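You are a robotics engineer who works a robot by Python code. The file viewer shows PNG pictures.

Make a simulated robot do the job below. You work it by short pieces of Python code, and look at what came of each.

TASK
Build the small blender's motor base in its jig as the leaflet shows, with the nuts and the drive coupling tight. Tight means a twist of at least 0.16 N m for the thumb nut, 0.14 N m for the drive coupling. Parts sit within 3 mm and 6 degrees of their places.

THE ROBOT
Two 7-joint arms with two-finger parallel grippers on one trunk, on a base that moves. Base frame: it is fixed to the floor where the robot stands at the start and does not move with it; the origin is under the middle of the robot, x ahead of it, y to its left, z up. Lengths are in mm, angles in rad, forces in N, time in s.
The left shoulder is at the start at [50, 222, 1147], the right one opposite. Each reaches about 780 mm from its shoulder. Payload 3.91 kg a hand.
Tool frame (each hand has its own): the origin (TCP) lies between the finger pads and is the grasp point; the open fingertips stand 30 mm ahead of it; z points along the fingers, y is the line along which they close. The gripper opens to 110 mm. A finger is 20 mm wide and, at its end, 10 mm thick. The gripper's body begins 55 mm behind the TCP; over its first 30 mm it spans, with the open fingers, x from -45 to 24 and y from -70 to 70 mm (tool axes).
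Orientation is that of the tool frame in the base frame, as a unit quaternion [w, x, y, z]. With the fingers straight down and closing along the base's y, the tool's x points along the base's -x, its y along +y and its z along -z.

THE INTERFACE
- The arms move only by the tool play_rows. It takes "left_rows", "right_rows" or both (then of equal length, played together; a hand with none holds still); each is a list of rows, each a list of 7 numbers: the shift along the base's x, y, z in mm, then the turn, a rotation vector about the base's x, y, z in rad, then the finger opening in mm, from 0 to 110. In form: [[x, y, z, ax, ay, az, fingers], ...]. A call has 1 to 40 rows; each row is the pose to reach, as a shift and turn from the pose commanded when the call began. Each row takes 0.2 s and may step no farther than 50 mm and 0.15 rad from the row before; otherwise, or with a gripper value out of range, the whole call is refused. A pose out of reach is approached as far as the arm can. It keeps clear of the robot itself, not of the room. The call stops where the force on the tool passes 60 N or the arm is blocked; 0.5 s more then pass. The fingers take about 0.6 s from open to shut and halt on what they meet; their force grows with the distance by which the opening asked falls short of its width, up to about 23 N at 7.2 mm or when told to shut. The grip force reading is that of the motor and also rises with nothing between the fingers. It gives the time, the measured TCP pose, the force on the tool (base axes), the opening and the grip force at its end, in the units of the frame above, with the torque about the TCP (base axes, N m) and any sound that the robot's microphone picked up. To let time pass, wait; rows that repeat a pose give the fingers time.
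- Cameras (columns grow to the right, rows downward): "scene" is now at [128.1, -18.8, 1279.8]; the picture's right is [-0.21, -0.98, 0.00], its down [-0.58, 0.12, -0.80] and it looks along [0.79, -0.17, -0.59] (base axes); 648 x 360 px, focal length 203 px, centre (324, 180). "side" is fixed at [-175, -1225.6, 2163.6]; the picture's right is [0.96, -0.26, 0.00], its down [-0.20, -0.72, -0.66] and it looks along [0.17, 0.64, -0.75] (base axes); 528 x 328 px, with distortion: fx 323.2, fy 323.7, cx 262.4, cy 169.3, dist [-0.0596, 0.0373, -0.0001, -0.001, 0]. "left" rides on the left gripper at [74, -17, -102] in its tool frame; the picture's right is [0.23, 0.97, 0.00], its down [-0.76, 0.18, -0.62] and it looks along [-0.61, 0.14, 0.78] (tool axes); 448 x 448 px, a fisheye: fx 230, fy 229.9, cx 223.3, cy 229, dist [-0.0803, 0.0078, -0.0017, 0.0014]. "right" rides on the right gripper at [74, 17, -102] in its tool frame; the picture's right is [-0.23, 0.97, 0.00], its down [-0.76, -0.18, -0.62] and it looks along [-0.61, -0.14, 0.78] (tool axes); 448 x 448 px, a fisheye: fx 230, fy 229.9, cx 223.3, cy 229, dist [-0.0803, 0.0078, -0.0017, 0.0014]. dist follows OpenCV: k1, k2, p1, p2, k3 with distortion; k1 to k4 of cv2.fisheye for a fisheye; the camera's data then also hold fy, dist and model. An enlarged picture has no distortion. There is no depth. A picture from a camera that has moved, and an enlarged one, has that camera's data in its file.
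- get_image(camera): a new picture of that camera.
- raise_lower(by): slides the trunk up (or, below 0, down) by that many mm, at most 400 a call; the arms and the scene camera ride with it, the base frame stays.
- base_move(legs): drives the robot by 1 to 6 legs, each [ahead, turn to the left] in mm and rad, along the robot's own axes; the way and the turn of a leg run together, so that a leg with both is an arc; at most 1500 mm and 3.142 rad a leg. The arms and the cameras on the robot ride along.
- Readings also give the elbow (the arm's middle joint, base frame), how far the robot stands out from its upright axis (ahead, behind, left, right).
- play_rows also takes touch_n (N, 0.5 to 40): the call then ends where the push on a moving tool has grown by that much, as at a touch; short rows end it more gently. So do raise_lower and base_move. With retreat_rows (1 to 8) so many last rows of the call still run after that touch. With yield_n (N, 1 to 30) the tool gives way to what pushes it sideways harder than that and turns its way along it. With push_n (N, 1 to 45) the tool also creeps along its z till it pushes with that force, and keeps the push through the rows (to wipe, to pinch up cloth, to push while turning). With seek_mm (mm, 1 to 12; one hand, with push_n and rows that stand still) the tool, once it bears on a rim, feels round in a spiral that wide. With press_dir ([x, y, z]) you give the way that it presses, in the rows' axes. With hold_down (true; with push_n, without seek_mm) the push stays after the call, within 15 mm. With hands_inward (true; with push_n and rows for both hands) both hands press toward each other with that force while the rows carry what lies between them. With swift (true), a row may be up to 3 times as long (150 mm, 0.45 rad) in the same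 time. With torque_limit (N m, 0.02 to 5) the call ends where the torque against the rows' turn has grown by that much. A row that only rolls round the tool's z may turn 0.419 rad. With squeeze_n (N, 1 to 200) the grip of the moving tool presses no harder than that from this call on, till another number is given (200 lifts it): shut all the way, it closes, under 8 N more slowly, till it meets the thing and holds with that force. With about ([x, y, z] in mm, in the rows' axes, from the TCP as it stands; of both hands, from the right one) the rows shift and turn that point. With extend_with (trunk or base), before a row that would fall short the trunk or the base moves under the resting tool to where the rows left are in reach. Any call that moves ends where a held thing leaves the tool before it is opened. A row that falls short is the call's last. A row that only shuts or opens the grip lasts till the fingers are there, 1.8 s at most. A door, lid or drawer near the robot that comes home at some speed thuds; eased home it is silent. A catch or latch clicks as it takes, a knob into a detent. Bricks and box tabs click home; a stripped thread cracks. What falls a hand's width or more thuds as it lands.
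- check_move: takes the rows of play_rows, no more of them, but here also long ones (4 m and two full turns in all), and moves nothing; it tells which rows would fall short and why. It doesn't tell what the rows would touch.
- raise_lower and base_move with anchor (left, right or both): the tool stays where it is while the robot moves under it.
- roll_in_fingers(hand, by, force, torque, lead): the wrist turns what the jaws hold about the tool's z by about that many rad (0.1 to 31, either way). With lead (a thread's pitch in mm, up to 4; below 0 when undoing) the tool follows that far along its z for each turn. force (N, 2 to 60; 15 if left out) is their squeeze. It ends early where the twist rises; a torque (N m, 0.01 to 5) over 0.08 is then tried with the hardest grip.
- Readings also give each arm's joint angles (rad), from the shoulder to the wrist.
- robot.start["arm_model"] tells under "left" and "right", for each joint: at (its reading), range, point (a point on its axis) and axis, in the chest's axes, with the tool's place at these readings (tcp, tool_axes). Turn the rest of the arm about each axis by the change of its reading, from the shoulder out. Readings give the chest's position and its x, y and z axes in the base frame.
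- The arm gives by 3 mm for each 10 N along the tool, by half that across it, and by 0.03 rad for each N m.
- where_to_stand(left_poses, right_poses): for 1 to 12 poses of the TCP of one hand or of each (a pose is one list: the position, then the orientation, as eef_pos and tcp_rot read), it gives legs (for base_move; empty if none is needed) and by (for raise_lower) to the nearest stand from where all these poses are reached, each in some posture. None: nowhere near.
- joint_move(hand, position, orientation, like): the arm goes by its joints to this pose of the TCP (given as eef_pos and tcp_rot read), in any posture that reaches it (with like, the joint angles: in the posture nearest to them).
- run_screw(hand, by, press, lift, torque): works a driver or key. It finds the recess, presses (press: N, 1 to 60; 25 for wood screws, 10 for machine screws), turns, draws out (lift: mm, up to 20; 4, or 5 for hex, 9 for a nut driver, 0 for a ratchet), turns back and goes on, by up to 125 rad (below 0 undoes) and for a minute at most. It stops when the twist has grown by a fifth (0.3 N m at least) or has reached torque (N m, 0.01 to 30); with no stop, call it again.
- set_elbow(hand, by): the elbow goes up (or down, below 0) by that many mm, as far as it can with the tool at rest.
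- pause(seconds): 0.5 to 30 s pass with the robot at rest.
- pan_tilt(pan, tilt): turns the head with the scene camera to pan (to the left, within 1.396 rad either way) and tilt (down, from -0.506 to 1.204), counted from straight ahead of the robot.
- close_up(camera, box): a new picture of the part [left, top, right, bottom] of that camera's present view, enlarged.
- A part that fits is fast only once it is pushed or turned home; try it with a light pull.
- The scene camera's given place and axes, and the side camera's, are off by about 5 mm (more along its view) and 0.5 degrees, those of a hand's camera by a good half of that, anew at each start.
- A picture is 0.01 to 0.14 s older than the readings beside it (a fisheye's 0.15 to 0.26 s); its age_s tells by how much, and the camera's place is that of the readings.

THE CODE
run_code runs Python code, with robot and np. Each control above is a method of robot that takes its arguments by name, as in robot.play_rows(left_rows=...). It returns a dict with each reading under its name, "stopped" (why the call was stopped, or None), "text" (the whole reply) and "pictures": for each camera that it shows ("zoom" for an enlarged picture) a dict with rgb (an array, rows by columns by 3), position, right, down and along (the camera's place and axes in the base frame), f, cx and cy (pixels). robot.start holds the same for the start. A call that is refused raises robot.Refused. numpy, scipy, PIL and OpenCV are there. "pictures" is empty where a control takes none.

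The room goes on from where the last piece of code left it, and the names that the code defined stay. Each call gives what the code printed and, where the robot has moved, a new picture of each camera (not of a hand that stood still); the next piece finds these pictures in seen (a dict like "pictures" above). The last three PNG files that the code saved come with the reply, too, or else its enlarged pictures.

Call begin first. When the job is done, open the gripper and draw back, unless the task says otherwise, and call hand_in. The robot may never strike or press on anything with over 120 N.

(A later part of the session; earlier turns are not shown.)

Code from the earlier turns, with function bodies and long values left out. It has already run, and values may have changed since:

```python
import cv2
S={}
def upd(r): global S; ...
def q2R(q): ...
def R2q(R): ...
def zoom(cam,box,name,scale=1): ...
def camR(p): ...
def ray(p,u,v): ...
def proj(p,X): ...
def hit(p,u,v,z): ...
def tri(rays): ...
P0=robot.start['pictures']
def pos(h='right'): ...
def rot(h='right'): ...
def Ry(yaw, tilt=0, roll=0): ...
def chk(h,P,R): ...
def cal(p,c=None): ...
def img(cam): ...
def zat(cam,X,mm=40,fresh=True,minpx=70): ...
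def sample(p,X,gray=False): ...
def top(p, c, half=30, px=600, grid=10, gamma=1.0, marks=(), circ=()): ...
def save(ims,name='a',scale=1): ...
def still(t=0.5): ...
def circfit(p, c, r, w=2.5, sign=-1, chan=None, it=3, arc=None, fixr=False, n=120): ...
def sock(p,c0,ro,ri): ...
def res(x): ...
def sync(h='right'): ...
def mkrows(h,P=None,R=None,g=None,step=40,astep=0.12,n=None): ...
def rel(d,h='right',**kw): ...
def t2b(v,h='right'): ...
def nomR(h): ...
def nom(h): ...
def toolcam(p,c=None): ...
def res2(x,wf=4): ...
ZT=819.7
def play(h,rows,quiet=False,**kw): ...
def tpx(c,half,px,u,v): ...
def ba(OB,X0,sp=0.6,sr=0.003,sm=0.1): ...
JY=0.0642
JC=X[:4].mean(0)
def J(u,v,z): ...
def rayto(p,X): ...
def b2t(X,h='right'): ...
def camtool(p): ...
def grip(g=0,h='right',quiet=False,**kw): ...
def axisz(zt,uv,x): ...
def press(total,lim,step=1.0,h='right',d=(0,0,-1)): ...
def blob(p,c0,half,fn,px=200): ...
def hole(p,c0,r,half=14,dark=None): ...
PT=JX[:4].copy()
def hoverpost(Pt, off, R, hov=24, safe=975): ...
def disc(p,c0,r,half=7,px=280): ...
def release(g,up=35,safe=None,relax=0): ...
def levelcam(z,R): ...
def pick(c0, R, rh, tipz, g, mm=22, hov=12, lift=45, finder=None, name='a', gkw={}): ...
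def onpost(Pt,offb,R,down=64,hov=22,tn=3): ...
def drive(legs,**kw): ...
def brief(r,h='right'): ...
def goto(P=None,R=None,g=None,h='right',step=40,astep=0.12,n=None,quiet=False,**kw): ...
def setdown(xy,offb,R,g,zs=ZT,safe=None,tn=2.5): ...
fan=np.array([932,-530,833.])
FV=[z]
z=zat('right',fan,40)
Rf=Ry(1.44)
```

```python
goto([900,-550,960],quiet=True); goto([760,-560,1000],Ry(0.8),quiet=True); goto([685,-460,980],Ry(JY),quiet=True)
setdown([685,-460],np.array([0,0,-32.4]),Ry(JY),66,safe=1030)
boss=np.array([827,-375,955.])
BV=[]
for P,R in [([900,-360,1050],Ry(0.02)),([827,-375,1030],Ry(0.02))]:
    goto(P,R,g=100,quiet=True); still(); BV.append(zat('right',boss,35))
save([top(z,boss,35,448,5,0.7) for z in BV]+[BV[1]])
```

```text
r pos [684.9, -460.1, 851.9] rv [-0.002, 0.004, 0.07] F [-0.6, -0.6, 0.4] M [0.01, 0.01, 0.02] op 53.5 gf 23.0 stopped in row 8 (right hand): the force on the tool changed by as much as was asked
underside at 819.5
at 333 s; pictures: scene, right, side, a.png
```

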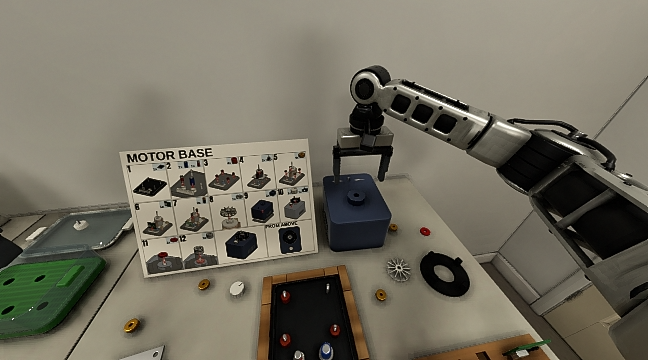

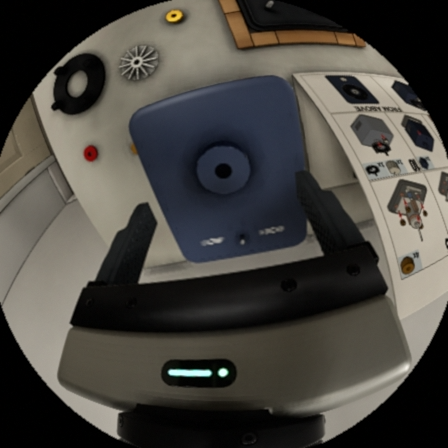

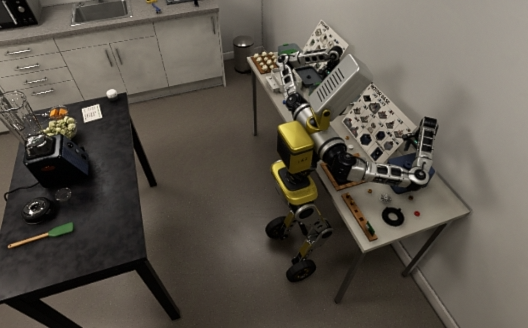

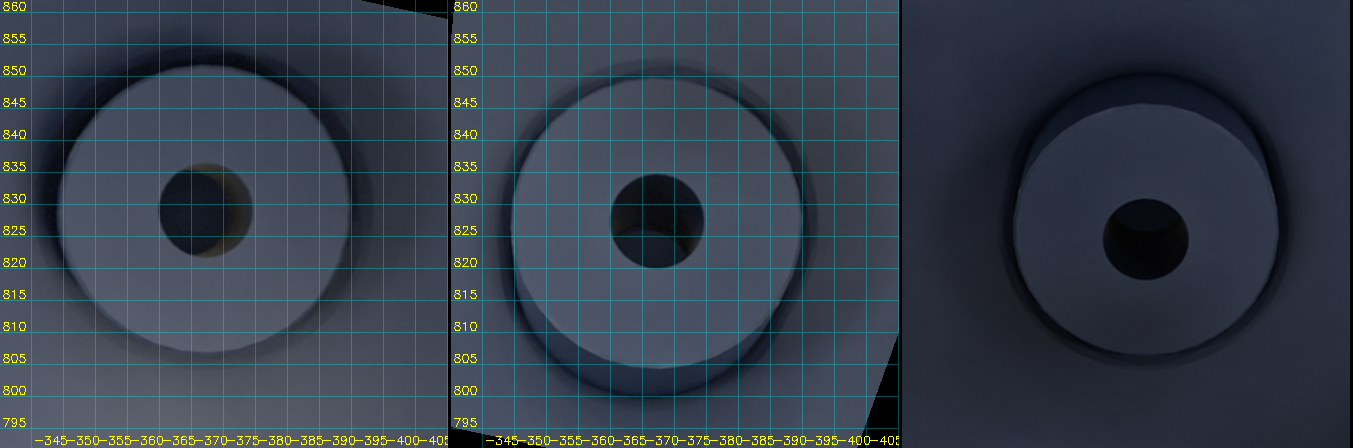

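```python
Rh=Ry(1.585); boss=np.array([829.1,-372.3,951.])
goto([829,-375,1025],Rh,g=62,quiet=True)
goto([829,-372.3,995],quiet=True); still()
z=zat('right',boss,30); c,r,e=circfit(z,boss,7.5,2,1); T,_=camtool(z); print(c,r,T,pos())
d=c-T; rel([d[0],d[1],0],quiet=True)
r=rel([0,0,-34],step=2,touch_n=3)
```

```text
[ 828.95 -372.01  951.  ] 7.516965732505783 [ 829.01 -370.71  995.09] [ 827.8 -371.8  994.8]
r pos [828.0, -373.1, 964.4] rv [0.004, 0.002, 1.585] F [-0.4, 0.1, 0.3] M [-0.02, -0.05, -0.04] op 62.3 gf 0.0 stopped in row 17 (right hand): the force on the tool changed by as much as was asked
at 341 s; pictures: scene, right, side, 662_zoom.png
```

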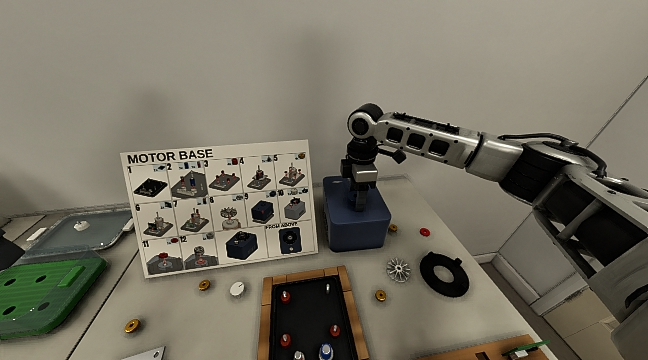

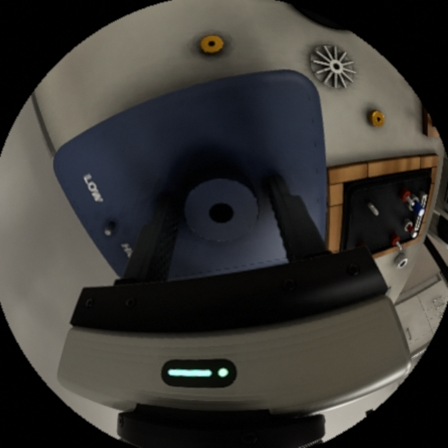

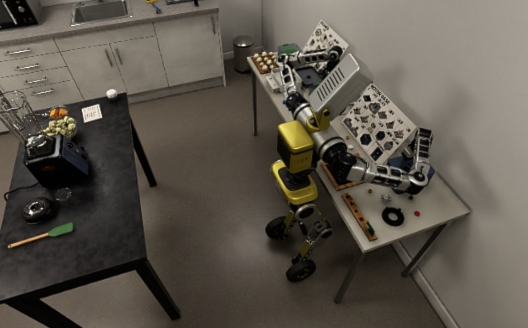

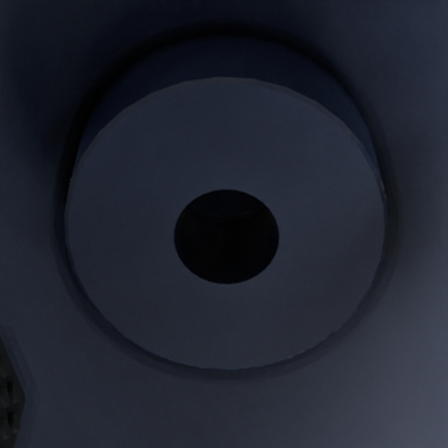

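```python
rel([0.5,0.5,1.2],quiet=True); grip(0)
def bosscheck(R=Rh):
    z=zat('right',t2b([0,0,15]),30); zl=levelcam(z,R); c,r,e=circfit(zl,[0,0,-14.5],7.5,2.5,1); print('boss in hand',c,round(r,3)); return z
z0=bosscheck()
rel([0,0,8],step=2); brief(still(1)); z1=bosscheck()
rel([0,0,20],step=4); brief(still(1)); z2=bosscheck()
save([zat('scene',[850,-375,880],110)])
```

```text
r pos [829.8, -372.1, 964.1] rv [0.004, 0.002, 1.585] F [-1.4, 0.0, 0.6] M [0.0, 0.01, 0.0] op 45.7 gf 22.6 meanF [-0.16, -0.14, 0.04]
boss in hand [  0.25   0.26 -14.5 ] 7.584
r pos [829.7, -371.4, 973.5] rv [0.009, 0.004, 1.585] F [0.9, -0.1, -2.5] M [-0.02, 0.09, -0.02] op 46.1 gf 23.2
r pos [829.9, -371.4, 973.5] rv [0.009, 0.004, 1.585] F [0.1, 0.2, -2.2] M [-0.03, 0.06, -0.02] op 46.1 gf 23.1 meanF [0.0, -0.1, -2.42]
boss in hand [  0.24   0.28 -14.5 ] 7.581
r pos [830.3, -372.2, 992.2] rv [0.002, -0.002, 1.588] F [-0.2, -0.2, -2.4] M [0.01, 0.06, 0.0] op 46.1 gf 22.8
r pos [830.3, -372.1, 991.8] rv [0.002, -0.0, 1.588] F [0.4, -0.7, -2.0] M [-0.01, 0.04, -0.02] op 46.1 gf 22.9 meanF [-0.35, 0.07, -2.81]
boss in hand [  0.29   0.21 -14.5 ] 7.565
at 347 s; pictures: scene, right, side, a.png
```

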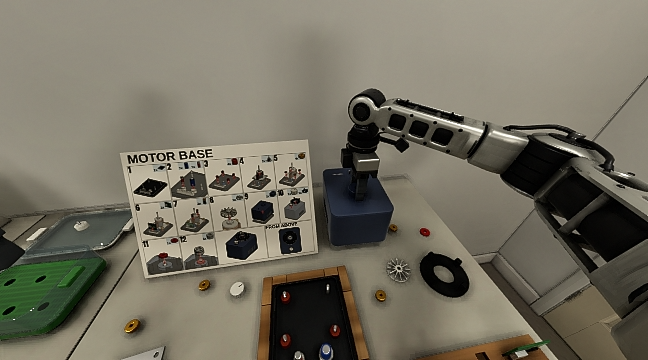

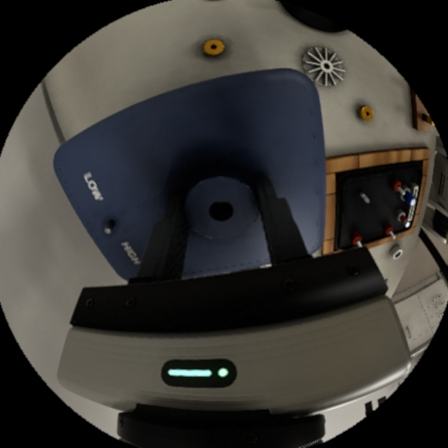

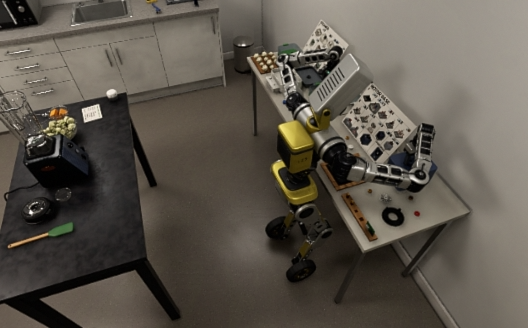

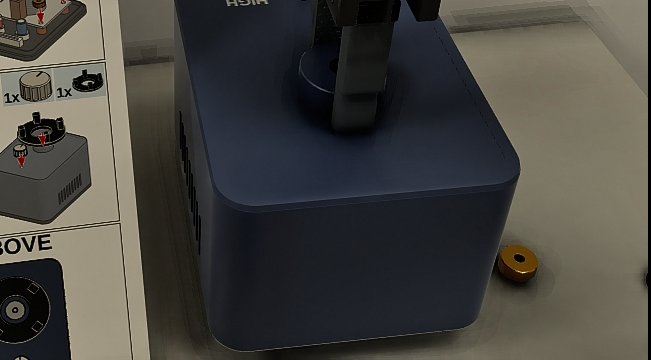

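```python
goto([830,-533,995],step=15,quiet=True); goto([917,-533,993],step=15); 
save([zat('side',[930,-530,850],150)],scale=1.5)
rel([0,0,-20],step=4,quiet=True)
r=rel([0,0,-14],step=1.5,touch_n=4)
```

```text
r pos [916.0, -532.4, 991.8] rv [0.002, -0.0, 1.591] F [-0.9, -0.1, -2.8] M [-0.03, 0.08, -0.02] op 46.1 gf 23.3
r pos [916.2, -532.5, 965.4] rv [0.002, -0.0, 1.591] F [-1.1, -0.7, -2.4] M [-0.02, 0.17, -0.02] op 46.1 gf 22.9 stopped in row 9 (right hand): the force on the tool changed by as much as was asked
at 355 s; pictures: scene, right, side, a.png
```

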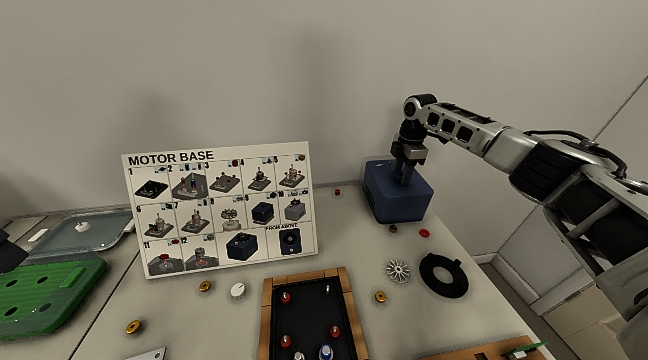

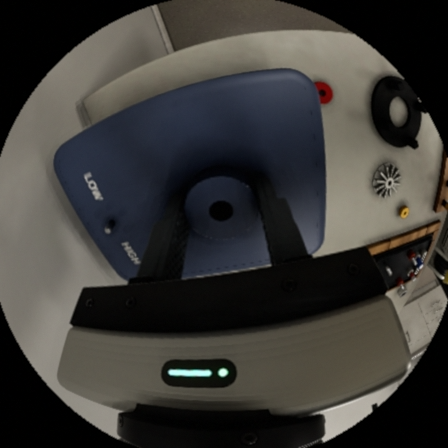

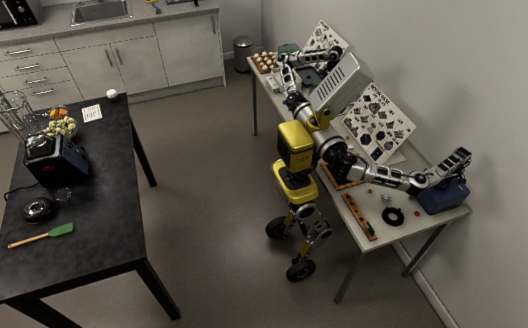

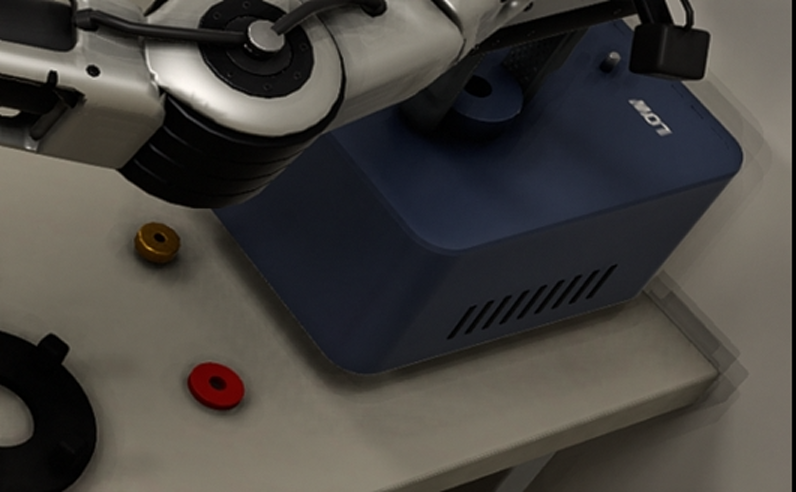

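```python
r=press(2,1.5)
release(64,40,1020)
print('leaflet top right',tri([ray(P0['scene'],341.5,93),ray(P0['side'],416.5,127.5),ray(seen['scene'],309,141)]))
print('leaflet bottom right',tri([ray(P0['scene'],352,173),ray(P0['side'],380,168),ray(seen['scene'],317,253)]))
Rd=Ry(0.12,0.25)
goto([850,-450,1040],Ry(0.6,0.1),g=32,quiet=True)
goto([880,-380,1020],Rd,quiet=True)
goto(np.array([985,-350,920])-Rd.apply([0,0,30]),step=20,touch_n=5); still()
z=zat('right',[992,-347,835],28); print(hole(z,[992,-347,835.7],3.6)); print(S['right_elbow'])
save([z,zat('scene',[930,-350,930],160)])
```

```text
[ 916.2 -532.5  965.4] [ 0.89  0.06 -0.69] 46.1
[ 916.  -532.5  965.4] [ 0.97 -0.53  1.68] 46.1
leaflet top right (array([ 899.44, -252.4 , 1090.51]), array([1.72, 3.56, 4.51]))
leaflet bottom right (array([ 758.33, -262.19,  829.86]), array([8.52, 9.11, 1.72]))
r pos [978.2, -349.7, 949.4] rv [0.014, -0.251, 0.12] F [-0.2, 0.1, -0.1] M [0.02, -0.04, -0.03] op 31.9 gf 0.0
(array([1000.22, -353.1 ,  835.7 ]), np.float64(3.565955445345963), 0.00034158205326549607)
[677.0, -489.6, 1125.2]
at 368 s; pictures: scene, right, side, a.png
```

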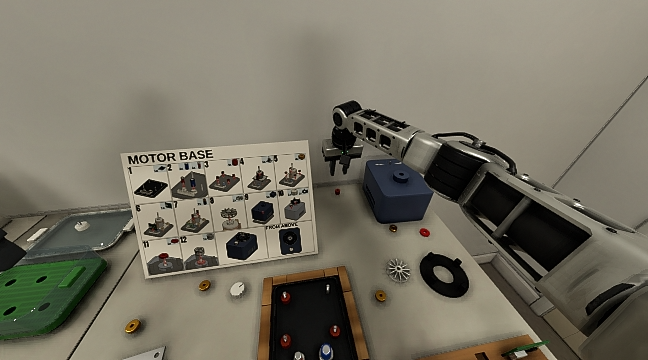

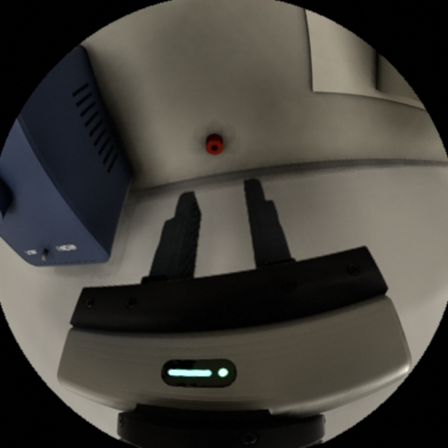

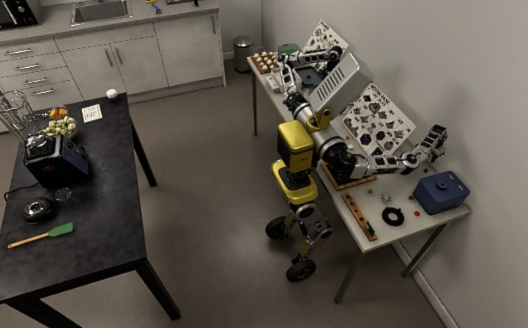

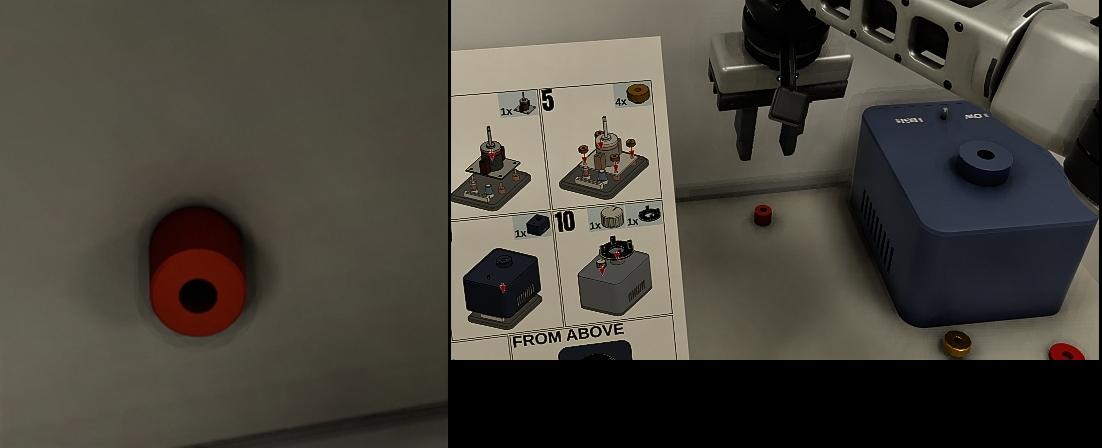

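```python
Rd=Ry(0.12,0.3)
goto(np.array([1000,-353,855])-Rd.apply([0,0,30]),Rd,step=8,touch_n=4)
c2,r2=pick([1000.2,-353.1,835.7],Rd,3.6,ZT+6.5,32,lift=60)
```

```text
r pos [991.0, -354.8, 884.3] rv [0.02, -0.295, 0.119] F [0.2, 0.2, 0.2] M [0.02, 0.01, -0.01] op 31.9 gf 0.0
seen [ 998.74 -353.4   835.7 ] 3.58 0.0 tool [ 992.43 -354.71  875.72]
r pos [990.9, -353.3, 855.3] rv [0.02, -0.295, 0.119] F [-0.3, 0.1, -0.7] M [-0.01, -0.02, -0.04] op 31.9 gf 0.0
r pos [990.9, -353.3, 855.3] rv [0.02, -0.295, 0.119] F [1.1, 0.6, -0.8] M [-0.02, 0.0, -0.01] op 15.9 gf 22.7 meanF [0.16, 0.3, 0.12]
r pos [991.3, -354.5, 916.1] rv [0.02, -0.295, 0.119] F [0.8, -0.6, -0.4] M [-0.02, 0.03, 0.0] op 15.9 gf 22.6 meanF [0.42, 0.25, 0.49]
expected [  7.63   0.4  -19.38] found [  8.69   0.91 -19.38] 3.62 0.0
at 378 s; pictures: scene, right, side, a.png
```

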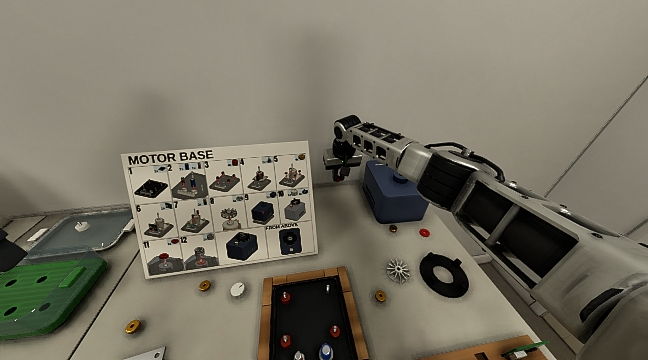

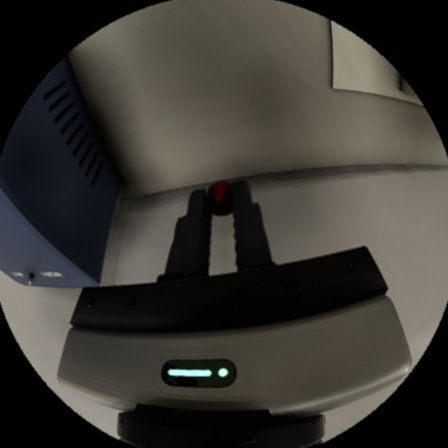

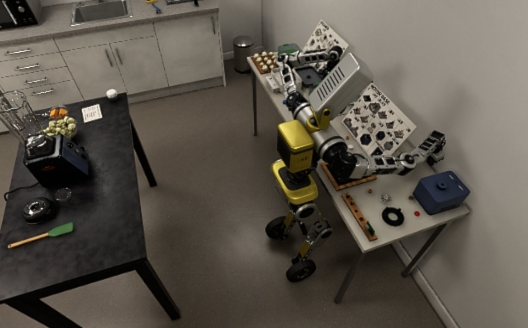

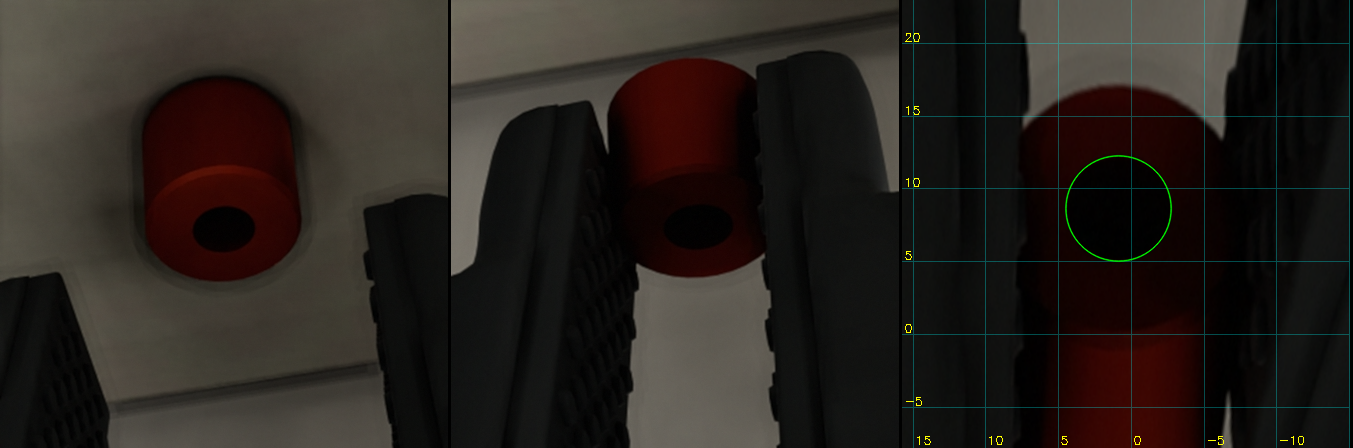

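```python
goto([900,-360,970],quiet=True); goto([720,-340,975],quiet=True)
onpost(PT[2],np.array([8.1,0.9,-34.8]),Rd)
```

```text
tip [ 642.84 -278.34  868.3 ] 0.71 part [ 643.8  -279.68  890.78]
r pos [634.4, -278.8, 867.8] rv [0.02, -0.301, 0.117] F [0.1, -0.1, -0.2] M [0.03, 0.03, 0.02] op 15.9 gf 22.7 stopped in row 21 (right hand): the force on the tool changed by as much as was asked
underside at 833.0
at 389 s; pictures: scene, right, side, a.png
```

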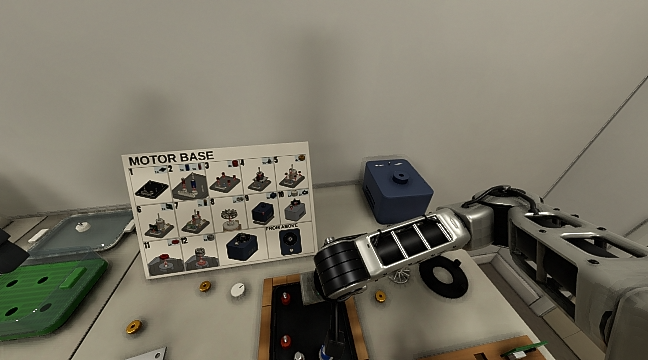

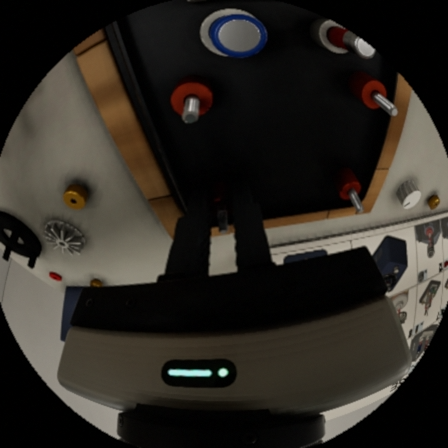

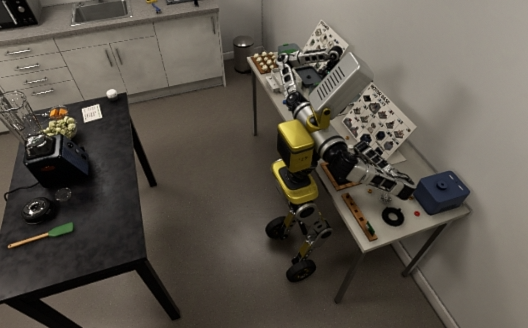

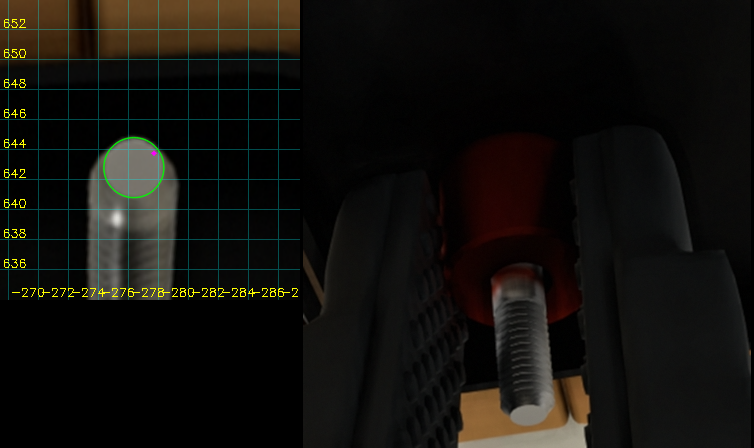

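```python
release(24,45,1000)
nD=np.array([815,-491,832.]); NV=[]
for P,R in [([800,-440,1010],Ry(JY,-0.1)),([770,-491,900],Ry(JY,0.45))]:
    if P[2]<950: goto([760,-480,990],R,quiet=True)
    goto(P,R,g=40,quiet=True); still(); NV.append(zat('right',nD,22))
save([top(z,nD,20,400,5) for z in NV]+[NV[1]])
```

```text
at 398 s; pictures: scene, right, side, a.png
```

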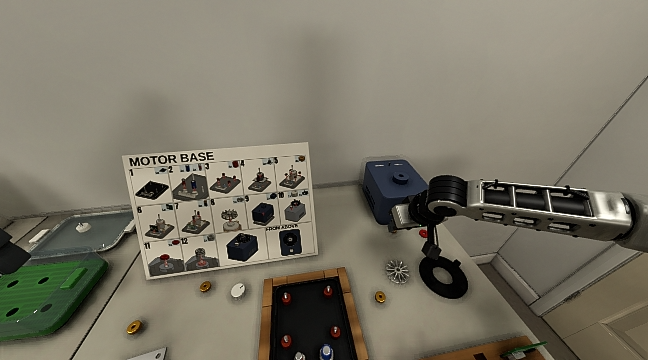

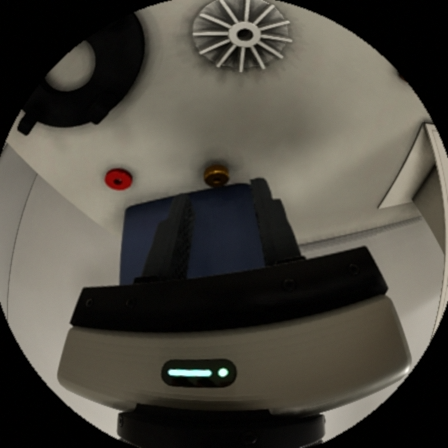

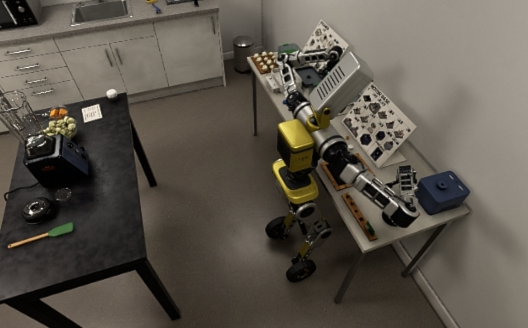

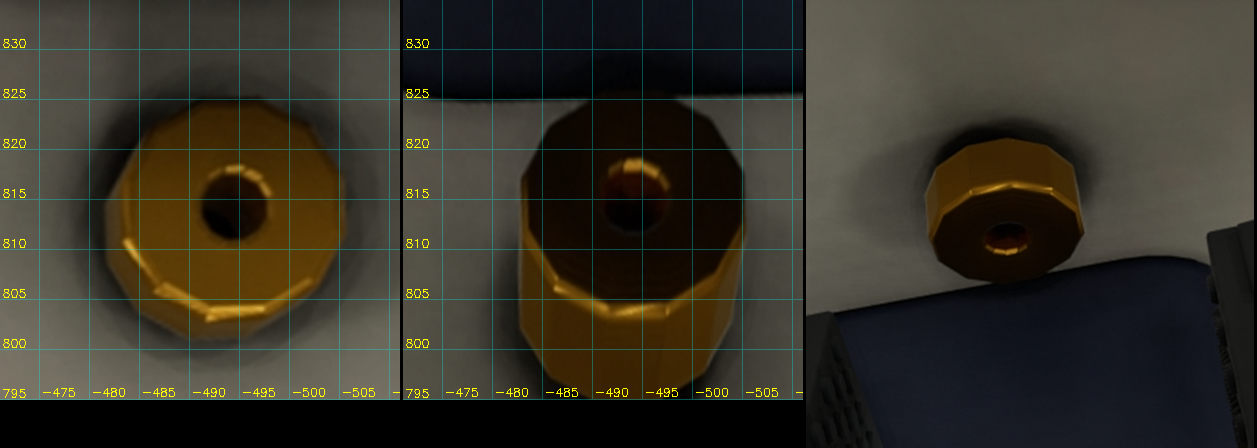

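```python
for z in NV: print(hole(z,[814.6,-494.3,832.3],3.35))
Rn=Ry(JY,0.45)
fixed=lambda p,c0,r:(np.array(c0,float),r,0)
goto(np.array([812,-494.3,850])-Rn.apply([0,0,30]),Rn,g=34,step=8,touch_n=4)
c2,r2=pick([814.4,-494.3,832.3],Rn,3.35,ZT+6.5,34,lift=25,finder=fixed)
```

```text
(array([ 814.25, -494.33,  832.3 ]), np.float64(3.3027298790562445), 0.048695438202962724)
(array([ 816.14, -501.33,  832.3 ]), np.float64(3.8725819704811544), 0.06614409849439018)
r pos [799.1, -494.9, 876.9] rv [0.018, -0.446, 0.063] F [0.1, 0.7, 0.0] M [-0.01, 0.05, 0.02] op 34.1 gf 0.1
seen [ 814.4 -494.3  832.3] 3.35 0 tool [ 802.15 -495.77  870.82]
r pos [803.4, -494.4, 852.9] rv [0.016, -0.446, 0.063] F [0.4, 0.2, -0.2] M [-0.02, 0.01, 0.01] op 34.1 gf 0.1
r pos [803.3, -494.5, 852.7] rv [0.016, -0.446, 0.063] F [-0.5, 0.4, -0.6] M [-0.02, 0.0, -0.01] op 21.8 gf 23.0 meanF [-0.05, 0.09, 0.11]
r pos [801.0, -495.3, 878.8] rv [0.016, -0.446, 0.063] F [0.5, 0.0, 0.4] M [-0.01, -0.01, 0.05] op 21.8 gf 22.5 meanF [0.15, 0.03, -0.39]
expected [ 11.4    0.48 -20.66] found [ 11.4    0.48 -20.66] 3.35 0
at 405 s; pictures: scene, right, side, a.png
```

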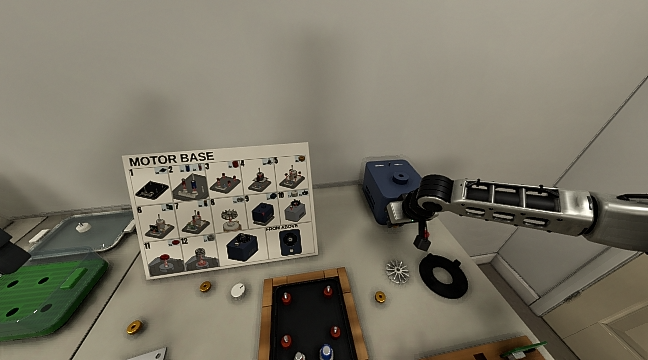

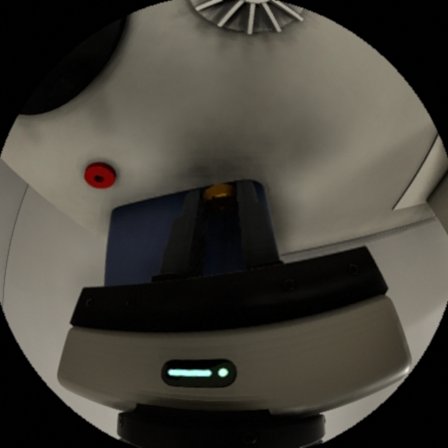

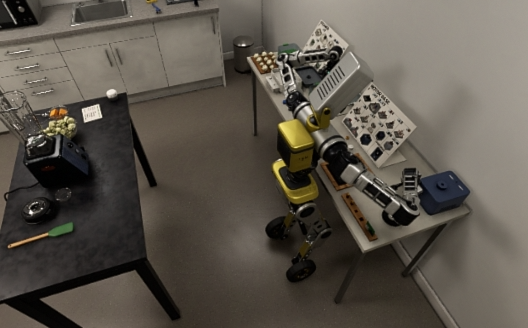

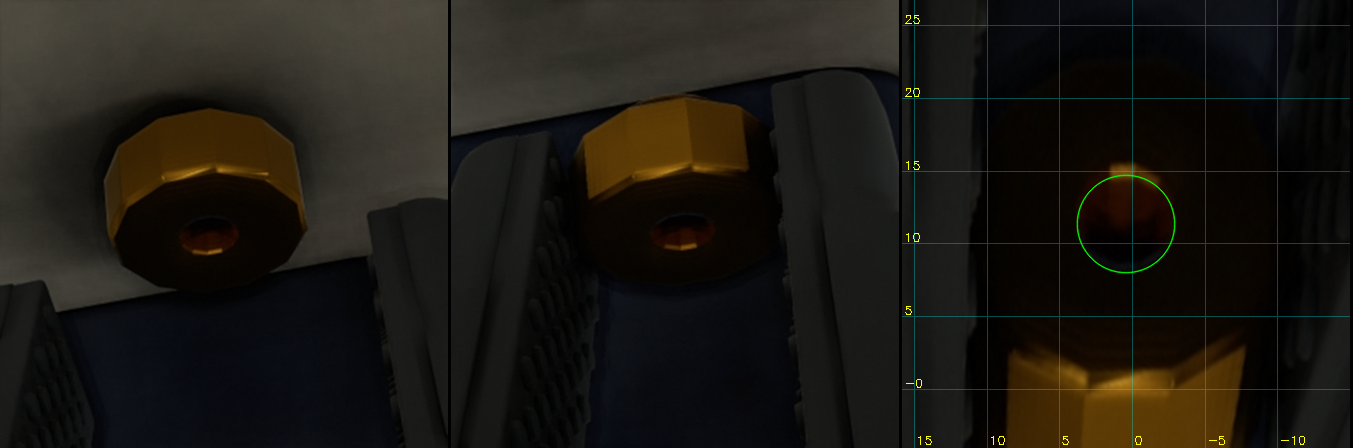

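```python
goto([770,-480,890],quiet=True)
setdown([760,-400],np.array([11.4,0.5,-33.2]),Rn,32,safe=900)
goto([740,-430,1000],Ry(0.11),quiet=True); goto([690,-560,1090],Ry(0.11),quiet=True)
drive([[-190,0],[0,1.19],[185,0],[0,-1.18],[50,0]])
```

```text
r pos [750.5, -401.3, 853.2] rv [0.016, -0.448, 0.06] F [-1.1, -0.3, -0.9] M [-0.02, 0.03, 0.03] op 21.8 gf 23.2 stopped in row 8 (right hand): the force on the tool changed by as much as was asked
underside at 820.0
[215.2, -82.0, 0.128] [216.9, -81.0, 1178.5] [393.0, 293.0, 573.0, 577.0] None
r pos [603.8, -391.4, 1089.8] rv [0.0, -0.002, 0.126] F [0.3, -0.6, 1.1] M [-0.01, 0.03, -0.01] op 32.0 gf 0.1
at 424 s; pictures: scene, right, left, side
```

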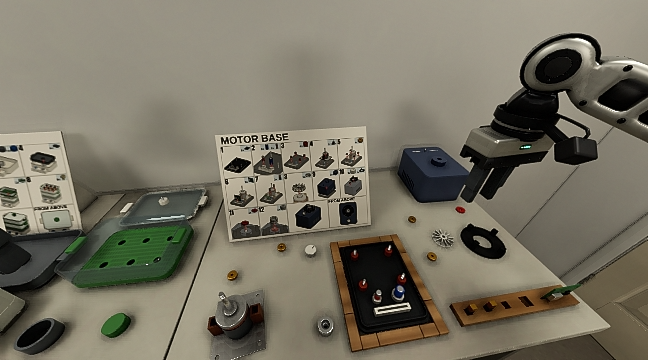

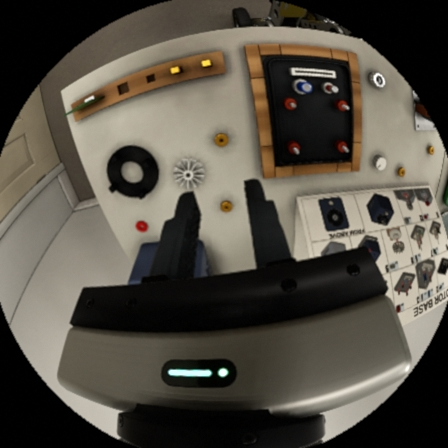

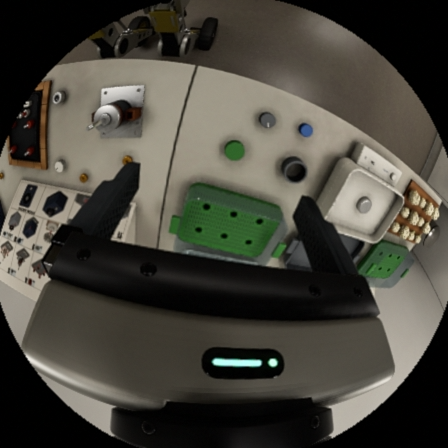

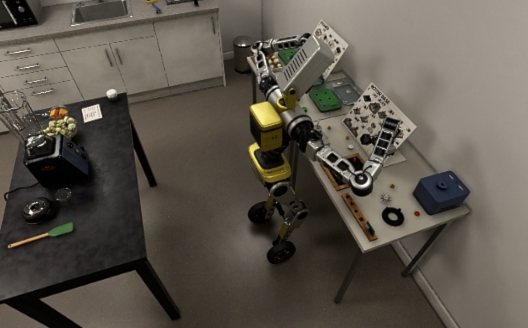

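```python
goto([580,-150,1050],Ry(JY),g=110,quiet=True)
MV=[]; mo=np.array([502,80,823.])
for P,R in [([580,85,1020],Ry(JY)),([500,20,1020],Ry(JY)),([505,60,1020],Ry(1.6))]:
    goto(P,R,quiet=True); still(); MV.append(zat('right',mo+[0,0,20],75))
save([top(z,mo,70,450,10) for z in MV])
```

```text
at 433 s; pictures: scene, right, side, a.png
```

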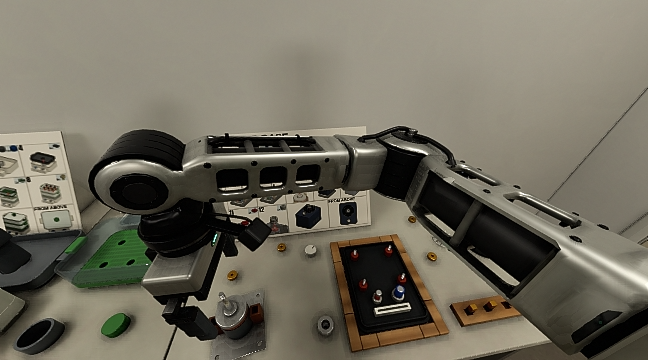

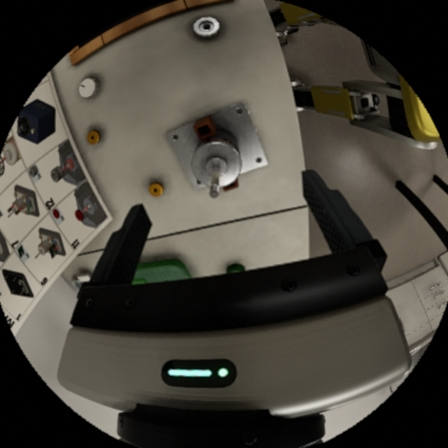

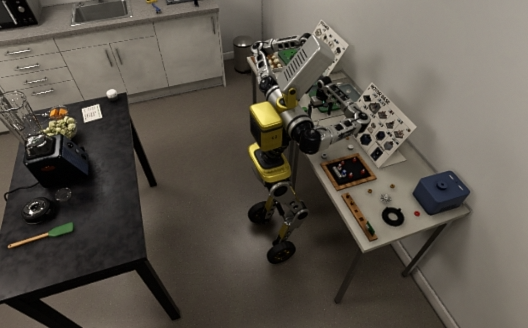

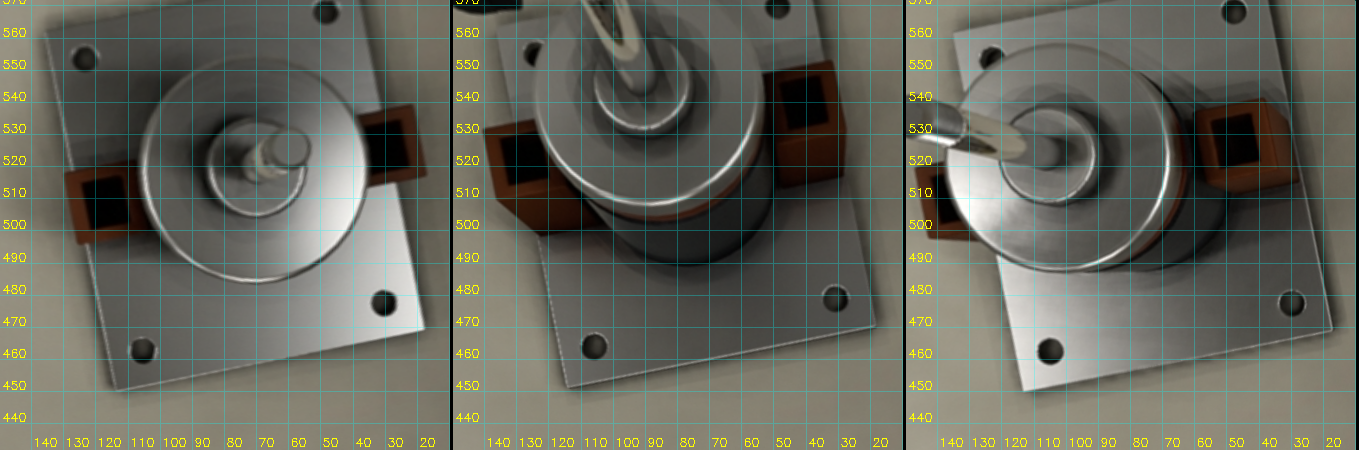

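```python
for n,uvs in [('can',[(255,169),(196,92),(152,159)]),('holder',[(391,147),(351,101),(329,142)]),('hole',[(384,303),(382,299),(386,303)]),('hole',[(142,351),(141,347),(144,351)])]:
    print(n,*tri([rayto(v,tpx(mo,70,450,*uv)) for v,uv in zip(MV,uvs)]))
for v in MV: print(v['position'])
MC=np.array([515.8,77.1,0])
z=zat('right',[515.8,77.1,900],55)
s2=zat('scene',[515.8,77.1,890],75)
for q in(z,s2):
    im=q['rgb']=q['rgb'].copy()
    for zz in range(880,970,10):
        u=proj(q,MC+[0,0,zz]); cv2.circle(im,(int(u[0]),int(u[1])),1,(255,0,0),-1); cv2.putText(im,str(zz),(int(u[0])+22,int(u[1])),0,.35,(255,255,0),1)
save([z,s2],scale=1.3)
```

```text
can [515.75  76.5  890.36] [0.36 0.69 0.71]
holder [522.68  38.88 867.66] [0.15 0.99 0.9 ]
hole [478.12  30.56 823.9 ] [0.36 0.91 0.86]
hole [463.23 105.52 823.96] [0.41 0.76 0.75]
[ 502.47   98.21 1123.76]
[ 423.27   33.8  1123.77]
[ 489.91  -16.69 1123.68]
at 433 s; pictures: a.png
```

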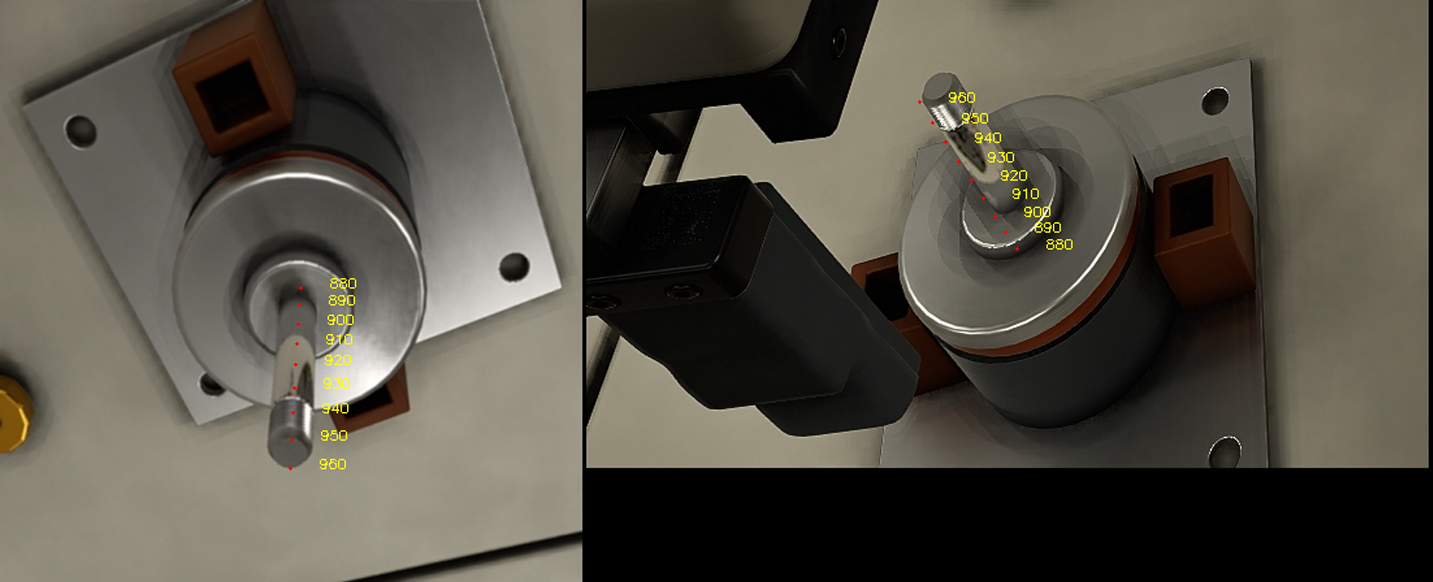

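```python
Rm=Ry(1.766); can=np.array([515.8,76.8,890.3])
goto([515.8,76.8,1000],Rm,g=76,quiet=True)
goto([515.8,76.8,935],step=10,touch_n=4); still()
z=zat('right',can,40); T,_=camtool(z)
c,r,e=circfit(z,can,27.6,2,0); print(c,r,e,T,pos())
save([z,top(z,can,36,448,5,circ=[(*c[:2],r)],marks=[T])])
```

```text
r pos [514.8, 76.5, 934.6] rv [-0.002, 0.002, 1.765] F [0.4, -0.2, 0.2] M [-0.03, 0.01, 0.02] op 75.5 gf 0.0
[515.51  76.65 890.3 ] 26.539324416704925 0.056471609730451885 [515.44  76.76 936.39] [514.7  76.5 934.6]
at 438 s; pictures: scene, right, side, a.png
```

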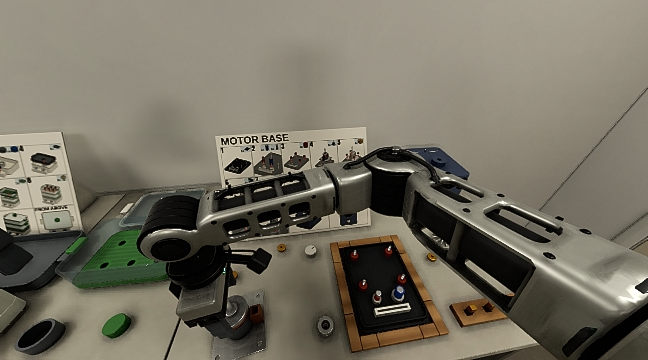

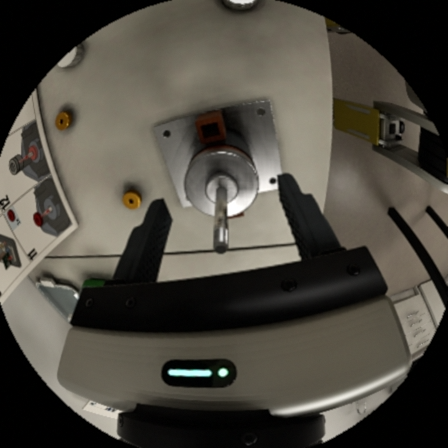

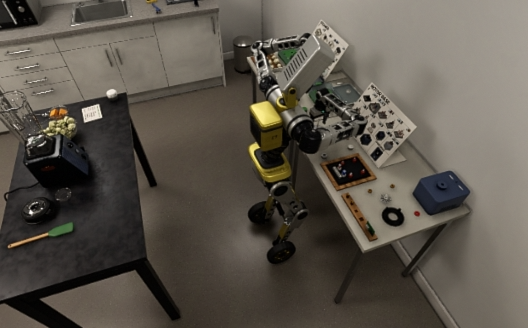

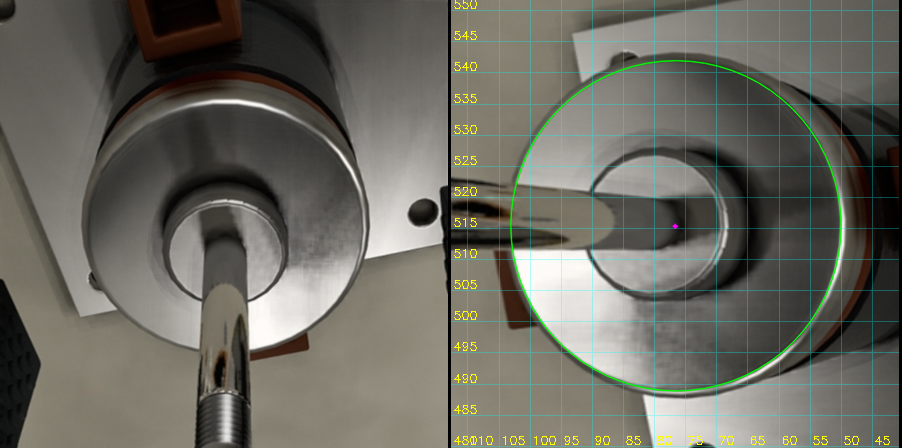

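```python
r=rel([0.2,0,-31],step=3,touch_n=3)
if not r['stopped']:
    grip(0); Pg=pos()
    rel([0,0,6],step=2); rel([0,0,60],step=10); brief(still(1))
    # holes in the tool frame: tool x points to the camera side
    HT=np.array([[38,46,Pg[2]-823.5],[38,-46,Pg[2]-823.5]]); img('right'); HZ=[]
    for h_ in HT:
        z=zat('right',t2b(h_),14,fresh=False); zt=toolcam(z['raw']); c,r,e=circfit(zt,h_,3.9,2,0); print(c,r,e); HZ.append(top(zt,h_,9,300,2,circ=[(*c[:2],r)]))
    save(HZ)
```

```text
r pos [516.4, 77.0, 903.3] rv [-0.002, 0.002, 1.765] F [-0.8, 0.4, -0.5] M [0.03, -0.03, 0.01] op 75.5 gf 0.1
r pos [516.1, 77.0, 903.1] rv [-0.002, 0.002, 1.765] F [-0.3, 0.7, -0.9] M [0.17, 0.01, -0.09] op 55.6 gf 22.1 meanF [-0.05, 0.14, -0.02]
r pos [516.1, 76.0, 907.3] rv [-0.002, 0.005, 1.765] F [0.2, 0.1, -8.6] M [0.0, 0.0, 0.03] op 55.8 gf 23.2
r pos [515.3, 76.6, 969.4] rv [-0.002, 0.002, 1.765] F [-0.4, 0.6, -7.2] M [0.0, 0.0, 0.01] op 55.8 gf 22.8
r pos [515.8, 75.7, 969.3] rv [-0.002, 0.002, 1.765] F [0.0, 0.3, -8.8] M [-0.01, 0.01, -0.01] op 55.8 gf 23.2 meanF [-0.27, -0.08, -7.63]
[39.02 45.89 79.6 ] 4.1405149297803625 0.08499010536894294
[ 38.61 -45.81  79.6 ] 3.9251785540437014 0.04743644613936891
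at 445 s; pictures: scene, right, side, a.png
```

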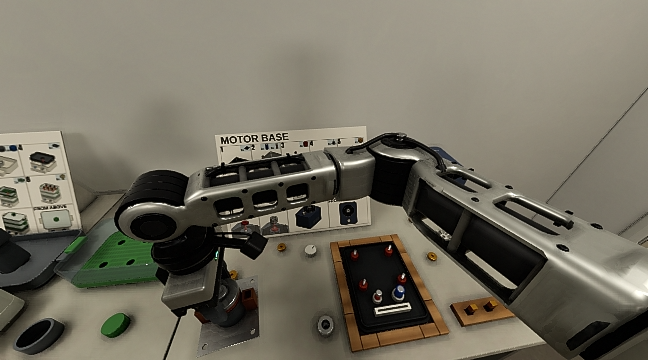

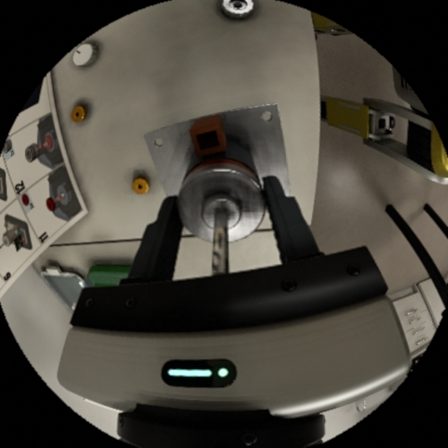

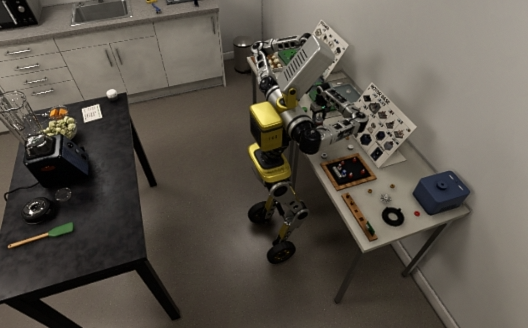

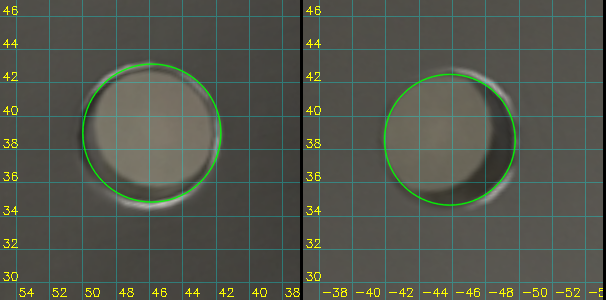

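```python
goto([530,50,1010],step=20,quiet=True)
goto([580,-120,1010],Ry(0.7),step=20,astep=0.08,quiet=True)
goto([JC[0]+0.6,JC[1],1005],Ry(JY),step=20,astep=0.08,quiet=True)
goto([JC[0]+0.6,JC[1],970],step=10,quiet=True)
goto([JC[0]+0.6,JC[1],956],step=4,touch_n=3); brief(still(1))
def holesview(zt_=80.2):
    img('right'); ims=[]
    for k,h_ in enumerate([[38.6,45.9,zt_],[38.6,-45.9,zt_]]):
        z=zat('right',t2b(h_),14,fresh=False); zt=toolcam(z['raw']); zp=pos()[2]-868.3
        ims+=[top(zt,h_,8,300,2,marks=[h_]),top(zt,[h_[0],h_[1],zp],8,300,2,marks=[h_])]
    save(ims)
holesview()
```

```text
r pos [604.4, -236.5, 955.0] rv [0.0, 0.0, 0.068] F [0.6, 0.0, -7.8] M [0.02, 0.01, 0.01] op 55.8 gf 22.2
r pos [604.4, -236.6, 955.1] rv [0.0, 0.0, 0.066] F [0.2, -0.6, -8.2] M [-0.01, 0.01, 0.0] op 55.8 gf 23.2 meanF [-0.08, 0.01, -7.75]
at 454 s; pictures: scene, right, side, a.png
```

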